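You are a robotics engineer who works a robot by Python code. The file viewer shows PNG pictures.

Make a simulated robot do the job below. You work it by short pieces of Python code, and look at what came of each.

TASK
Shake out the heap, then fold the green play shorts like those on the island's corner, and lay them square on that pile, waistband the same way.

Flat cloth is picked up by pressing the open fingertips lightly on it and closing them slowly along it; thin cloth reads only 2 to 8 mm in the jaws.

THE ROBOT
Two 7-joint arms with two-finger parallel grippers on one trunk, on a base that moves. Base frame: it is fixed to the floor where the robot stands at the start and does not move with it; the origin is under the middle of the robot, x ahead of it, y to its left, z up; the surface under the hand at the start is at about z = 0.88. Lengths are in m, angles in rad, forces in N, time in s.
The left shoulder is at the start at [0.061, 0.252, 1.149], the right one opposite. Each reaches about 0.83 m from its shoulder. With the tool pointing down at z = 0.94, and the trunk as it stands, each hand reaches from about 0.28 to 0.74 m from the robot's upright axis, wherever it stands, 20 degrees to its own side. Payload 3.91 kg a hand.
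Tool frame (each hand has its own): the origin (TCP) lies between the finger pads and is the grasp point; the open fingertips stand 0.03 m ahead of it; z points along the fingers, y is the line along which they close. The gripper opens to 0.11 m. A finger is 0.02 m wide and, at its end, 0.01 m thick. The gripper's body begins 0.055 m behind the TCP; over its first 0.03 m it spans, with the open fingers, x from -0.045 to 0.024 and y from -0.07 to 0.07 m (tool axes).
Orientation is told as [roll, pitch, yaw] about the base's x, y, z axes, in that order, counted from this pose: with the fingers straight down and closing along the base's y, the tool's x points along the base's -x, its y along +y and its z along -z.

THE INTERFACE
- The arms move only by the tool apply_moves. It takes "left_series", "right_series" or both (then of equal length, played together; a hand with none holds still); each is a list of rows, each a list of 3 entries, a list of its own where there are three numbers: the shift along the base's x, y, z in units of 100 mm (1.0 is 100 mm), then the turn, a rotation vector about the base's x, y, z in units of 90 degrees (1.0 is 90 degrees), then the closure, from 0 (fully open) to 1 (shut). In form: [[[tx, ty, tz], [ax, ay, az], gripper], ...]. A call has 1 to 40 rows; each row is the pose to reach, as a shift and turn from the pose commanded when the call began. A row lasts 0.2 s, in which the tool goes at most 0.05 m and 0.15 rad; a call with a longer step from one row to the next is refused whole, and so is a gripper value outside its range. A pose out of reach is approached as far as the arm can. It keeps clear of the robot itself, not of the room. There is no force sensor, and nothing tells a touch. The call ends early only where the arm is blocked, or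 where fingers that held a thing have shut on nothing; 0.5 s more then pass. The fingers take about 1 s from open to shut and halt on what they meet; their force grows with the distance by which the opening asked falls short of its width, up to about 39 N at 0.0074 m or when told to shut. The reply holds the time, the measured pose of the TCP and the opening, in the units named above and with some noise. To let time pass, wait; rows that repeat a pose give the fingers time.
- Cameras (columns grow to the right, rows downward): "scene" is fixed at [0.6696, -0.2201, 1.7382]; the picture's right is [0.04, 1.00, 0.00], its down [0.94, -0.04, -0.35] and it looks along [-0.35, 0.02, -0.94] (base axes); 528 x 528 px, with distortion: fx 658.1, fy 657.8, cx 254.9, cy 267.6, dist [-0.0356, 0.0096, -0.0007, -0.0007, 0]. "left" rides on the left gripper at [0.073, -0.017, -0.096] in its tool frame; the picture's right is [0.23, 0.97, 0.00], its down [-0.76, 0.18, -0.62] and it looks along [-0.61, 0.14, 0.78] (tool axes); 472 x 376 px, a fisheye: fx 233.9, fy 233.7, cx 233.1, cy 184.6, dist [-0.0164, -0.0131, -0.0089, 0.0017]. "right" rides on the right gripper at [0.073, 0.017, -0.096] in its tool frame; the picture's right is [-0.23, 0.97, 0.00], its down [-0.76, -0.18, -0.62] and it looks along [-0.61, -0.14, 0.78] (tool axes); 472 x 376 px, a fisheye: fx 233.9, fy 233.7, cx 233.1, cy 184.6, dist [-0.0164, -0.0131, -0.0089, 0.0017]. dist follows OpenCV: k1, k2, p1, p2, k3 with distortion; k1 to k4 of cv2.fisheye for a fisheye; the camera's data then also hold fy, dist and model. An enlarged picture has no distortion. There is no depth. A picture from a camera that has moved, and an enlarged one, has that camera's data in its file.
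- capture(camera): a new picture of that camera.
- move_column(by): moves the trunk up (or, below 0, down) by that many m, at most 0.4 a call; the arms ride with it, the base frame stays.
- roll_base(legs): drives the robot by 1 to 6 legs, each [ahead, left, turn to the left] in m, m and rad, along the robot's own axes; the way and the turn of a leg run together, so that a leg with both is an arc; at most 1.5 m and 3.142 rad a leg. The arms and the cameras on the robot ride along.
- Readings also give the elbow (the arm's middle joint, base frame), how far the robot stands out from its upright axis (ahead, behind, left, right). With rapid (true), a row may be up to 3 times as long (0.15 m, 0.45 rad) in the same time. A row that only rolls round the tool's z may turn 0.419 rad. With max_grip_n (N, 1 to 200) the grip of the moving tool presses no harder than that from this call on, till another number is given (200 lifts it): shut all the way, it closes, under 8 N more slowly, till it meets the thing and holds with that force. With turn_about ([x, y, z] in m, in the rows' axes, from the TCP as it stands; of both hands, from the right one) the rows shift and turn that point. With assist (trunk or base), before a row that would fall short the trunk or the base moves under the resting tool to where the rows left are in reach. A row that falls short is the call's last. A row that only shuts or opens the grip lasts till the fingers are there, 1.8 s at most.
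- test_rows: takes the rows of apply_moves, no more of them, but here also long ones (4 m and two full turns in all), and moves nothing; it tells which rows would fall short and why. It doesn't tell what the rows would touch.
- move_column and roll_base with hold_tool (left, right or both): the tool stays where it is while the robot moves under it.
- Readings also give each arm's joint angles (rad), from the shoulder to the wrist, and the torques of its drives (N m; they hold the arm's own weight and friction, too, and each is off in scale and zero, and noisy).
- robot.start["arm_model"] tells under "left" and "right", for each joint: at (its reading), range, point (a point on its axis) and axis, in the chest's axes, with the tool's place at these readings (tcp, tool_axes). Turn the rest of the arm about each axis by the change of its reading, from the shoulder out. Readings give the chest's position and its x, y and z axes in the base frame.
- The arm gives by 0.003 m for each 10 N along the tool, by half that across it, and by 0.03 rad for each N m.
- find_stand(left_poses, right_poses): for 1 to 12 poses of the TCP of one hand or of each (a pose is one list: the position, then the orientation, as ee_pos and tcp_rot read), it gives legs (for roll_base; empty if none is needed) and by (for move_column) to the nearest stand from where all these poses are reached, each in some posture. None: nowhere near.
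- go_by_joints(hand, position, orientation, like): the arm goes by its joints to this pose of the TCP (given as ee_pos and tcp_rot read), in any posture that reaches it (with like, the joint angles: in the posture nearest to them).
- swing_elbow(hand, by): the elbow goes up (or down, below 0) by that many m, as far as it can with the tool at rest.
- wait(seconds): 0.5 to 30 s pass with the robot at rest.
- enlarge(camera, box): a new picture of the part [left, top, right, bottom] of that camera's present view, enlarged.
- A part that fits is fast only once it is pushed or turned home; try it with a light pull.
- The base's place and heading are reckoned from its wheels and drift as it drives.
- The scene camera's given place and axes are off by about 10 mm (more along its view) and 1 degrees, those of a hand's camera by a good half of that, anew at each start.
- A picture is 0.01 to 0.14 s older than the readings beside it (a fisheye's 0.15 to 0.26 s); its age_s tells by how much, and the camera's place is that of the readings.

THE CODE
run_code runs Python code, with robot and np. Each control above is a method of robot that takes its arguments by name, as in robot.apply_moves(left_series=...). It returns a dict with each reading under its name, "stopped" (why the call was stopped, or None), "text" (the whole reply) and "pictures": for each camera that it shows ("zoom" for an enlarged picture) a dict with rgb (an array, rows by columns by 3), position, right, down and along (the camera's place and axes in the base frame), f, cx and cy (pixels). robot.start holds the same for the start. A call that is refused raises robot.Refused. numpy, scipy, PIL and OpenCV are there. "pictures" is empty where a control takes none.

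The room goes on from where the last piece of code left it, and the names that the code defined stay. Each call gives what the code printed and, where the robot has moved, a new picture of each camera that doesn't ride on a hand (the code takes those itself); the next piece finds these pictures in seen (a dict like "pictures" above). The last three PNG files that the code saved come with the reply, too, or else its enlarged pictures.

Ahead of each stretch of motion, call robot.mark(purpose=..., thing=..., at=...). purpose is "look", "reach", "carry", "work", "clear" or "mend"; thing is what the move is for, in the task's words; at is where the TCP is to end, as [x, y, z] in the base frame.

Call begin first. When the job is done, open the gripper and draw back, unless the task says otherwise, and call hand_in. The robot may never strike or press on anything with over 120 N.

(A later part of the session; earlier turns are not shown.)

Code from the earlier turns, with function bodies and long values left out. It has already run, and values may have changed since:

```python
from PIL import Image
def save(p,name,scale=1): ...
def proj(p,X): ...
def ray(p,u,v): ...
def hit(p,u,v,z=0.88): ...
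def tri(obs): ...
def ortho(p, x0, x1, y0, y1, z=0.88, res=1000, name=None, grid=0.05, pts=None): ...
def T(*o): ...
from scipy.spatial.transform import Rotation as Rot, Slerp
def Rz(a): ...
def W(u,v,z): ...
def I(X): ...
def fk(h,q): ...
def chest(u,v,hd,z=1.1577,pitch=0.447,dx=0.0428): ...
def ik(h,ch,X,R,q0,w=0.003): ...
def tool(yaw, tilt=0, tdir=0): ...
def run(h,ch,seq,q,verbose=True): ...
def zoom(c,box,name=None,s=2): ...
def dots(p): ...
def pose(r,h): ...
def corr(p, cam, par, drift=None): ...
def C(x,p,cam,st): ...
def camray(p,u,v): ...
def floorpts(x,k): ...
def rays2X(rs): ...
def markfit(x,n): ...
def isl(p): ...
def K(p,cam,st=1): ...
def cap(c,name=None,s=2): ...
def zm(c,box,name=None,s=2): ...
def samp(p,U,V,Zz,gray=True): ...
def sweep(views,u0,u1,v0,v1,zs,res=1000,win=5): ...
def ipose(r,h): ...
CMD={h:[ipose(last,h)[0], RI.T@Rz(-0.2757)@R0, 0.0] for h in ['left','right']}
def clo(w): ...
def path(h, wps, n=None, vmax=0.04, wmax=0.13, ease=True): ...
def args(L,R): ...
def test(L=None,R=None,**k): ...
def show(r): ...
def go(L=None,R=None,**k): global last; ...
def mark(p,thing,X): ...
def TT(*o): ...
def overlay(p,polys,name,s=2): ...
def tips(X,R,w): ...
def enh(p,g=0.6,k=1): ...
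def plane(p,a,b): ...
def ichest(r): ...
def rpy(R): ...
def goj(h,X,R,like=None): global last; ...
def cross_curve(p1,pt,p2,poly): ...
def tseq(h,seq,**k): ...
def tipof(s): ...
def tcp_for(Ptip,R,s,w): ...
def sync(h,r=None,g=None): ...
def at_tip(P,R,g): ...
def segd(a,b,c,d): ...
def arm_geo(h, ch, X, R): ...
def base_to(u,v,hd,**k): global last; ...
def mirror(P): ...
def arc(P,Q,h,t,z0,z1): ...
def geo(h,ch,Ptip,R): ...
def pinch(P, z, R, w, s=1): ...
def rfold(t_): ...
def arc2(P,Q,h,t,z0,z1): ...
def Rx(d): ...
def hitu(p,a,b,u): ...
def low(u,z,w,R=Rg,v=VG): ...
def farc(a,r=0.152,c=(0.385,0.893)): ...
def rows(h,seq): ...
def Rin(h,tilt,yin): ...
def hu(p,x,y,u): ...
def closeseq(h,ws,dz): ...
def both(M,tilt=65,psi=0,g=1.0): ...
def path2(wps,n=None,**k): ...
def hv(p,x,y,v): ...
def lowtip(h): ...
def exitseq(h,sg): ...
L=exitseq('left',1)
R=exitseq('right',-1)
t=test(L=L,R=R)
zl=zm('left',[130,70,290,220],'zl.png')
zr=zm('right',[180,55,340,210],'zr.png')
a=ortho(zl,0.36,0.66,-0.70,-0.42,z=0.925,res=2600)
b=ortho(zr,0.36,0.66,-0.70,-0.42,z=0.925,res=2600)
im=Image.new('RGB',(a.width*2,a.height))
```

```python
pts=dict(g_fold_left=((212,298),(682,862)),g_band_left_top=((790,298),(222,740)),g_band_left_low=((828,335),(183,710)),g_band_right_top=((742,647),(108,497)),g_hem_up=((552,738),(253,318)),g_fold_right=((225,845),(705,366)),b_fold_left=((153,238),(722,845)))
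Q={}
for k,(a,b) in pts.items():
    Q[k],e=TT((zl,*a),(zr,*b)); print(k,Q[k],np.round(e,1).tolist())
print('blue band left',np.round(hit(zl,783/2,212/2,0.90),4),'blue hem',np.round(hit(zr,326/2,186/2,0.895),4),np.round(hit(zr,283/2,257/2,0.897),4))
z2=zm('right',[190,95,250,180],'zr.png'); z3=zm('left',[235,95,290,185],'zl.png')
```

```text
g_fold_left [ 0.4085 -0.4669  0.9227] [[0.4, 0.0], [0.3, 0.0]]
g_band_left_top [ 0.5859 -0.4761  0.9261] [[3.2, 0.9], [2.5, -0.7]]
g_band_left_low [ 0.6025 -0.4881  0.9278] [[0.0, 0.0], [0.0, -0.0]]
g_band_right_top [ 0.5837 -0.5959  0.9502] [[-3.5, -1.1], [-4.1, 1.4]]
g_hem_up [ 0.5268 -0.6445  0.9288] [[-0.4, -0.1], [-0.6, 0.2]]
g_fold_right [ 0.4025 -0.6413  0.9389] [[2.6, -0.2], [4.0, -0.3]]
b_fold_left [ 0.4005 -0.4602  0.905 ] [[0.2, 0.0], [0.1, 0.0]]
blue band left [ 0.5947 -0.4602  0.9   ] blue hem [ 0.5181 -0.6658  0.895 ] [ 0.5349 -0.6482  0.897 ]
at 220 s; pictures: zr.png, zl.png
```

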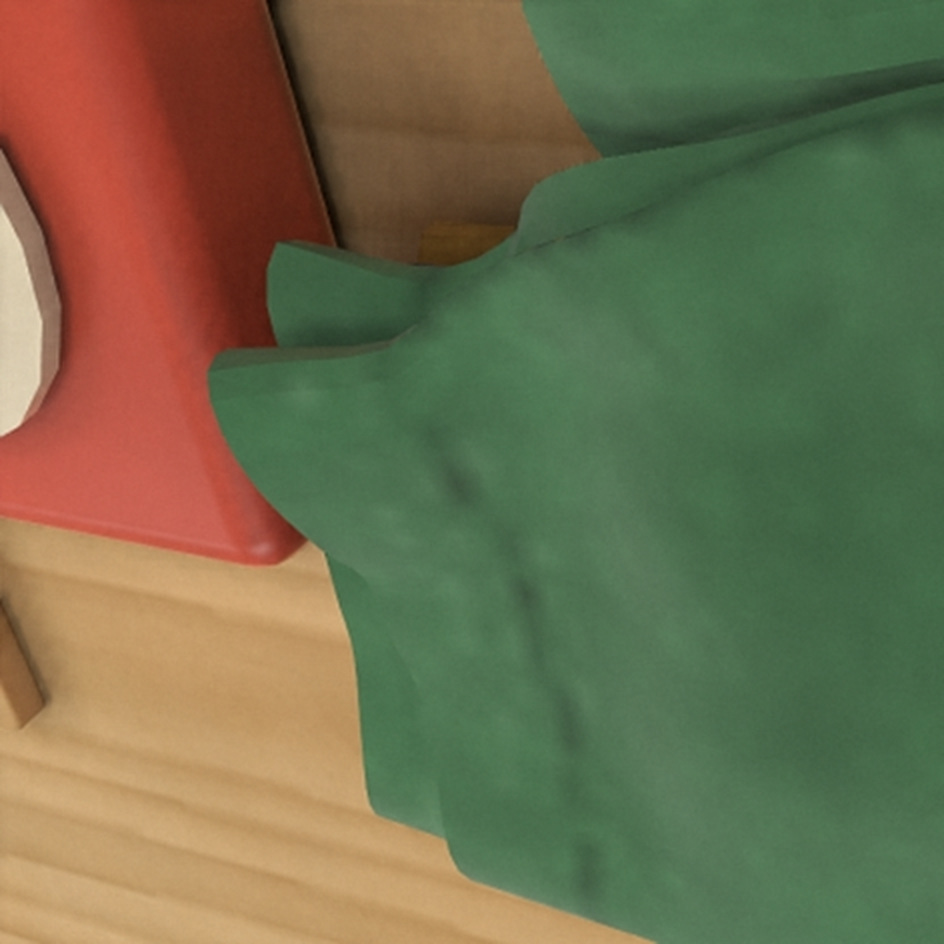

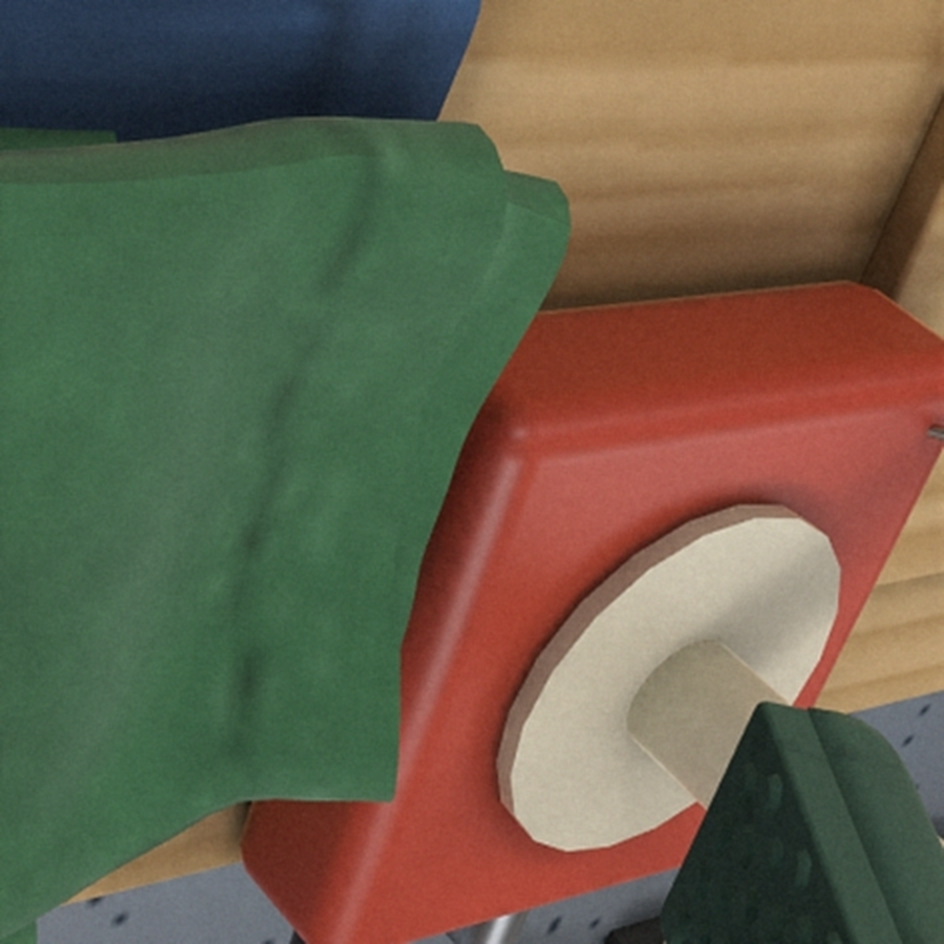

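Request:
hand_in()

```text
Handed in.
```

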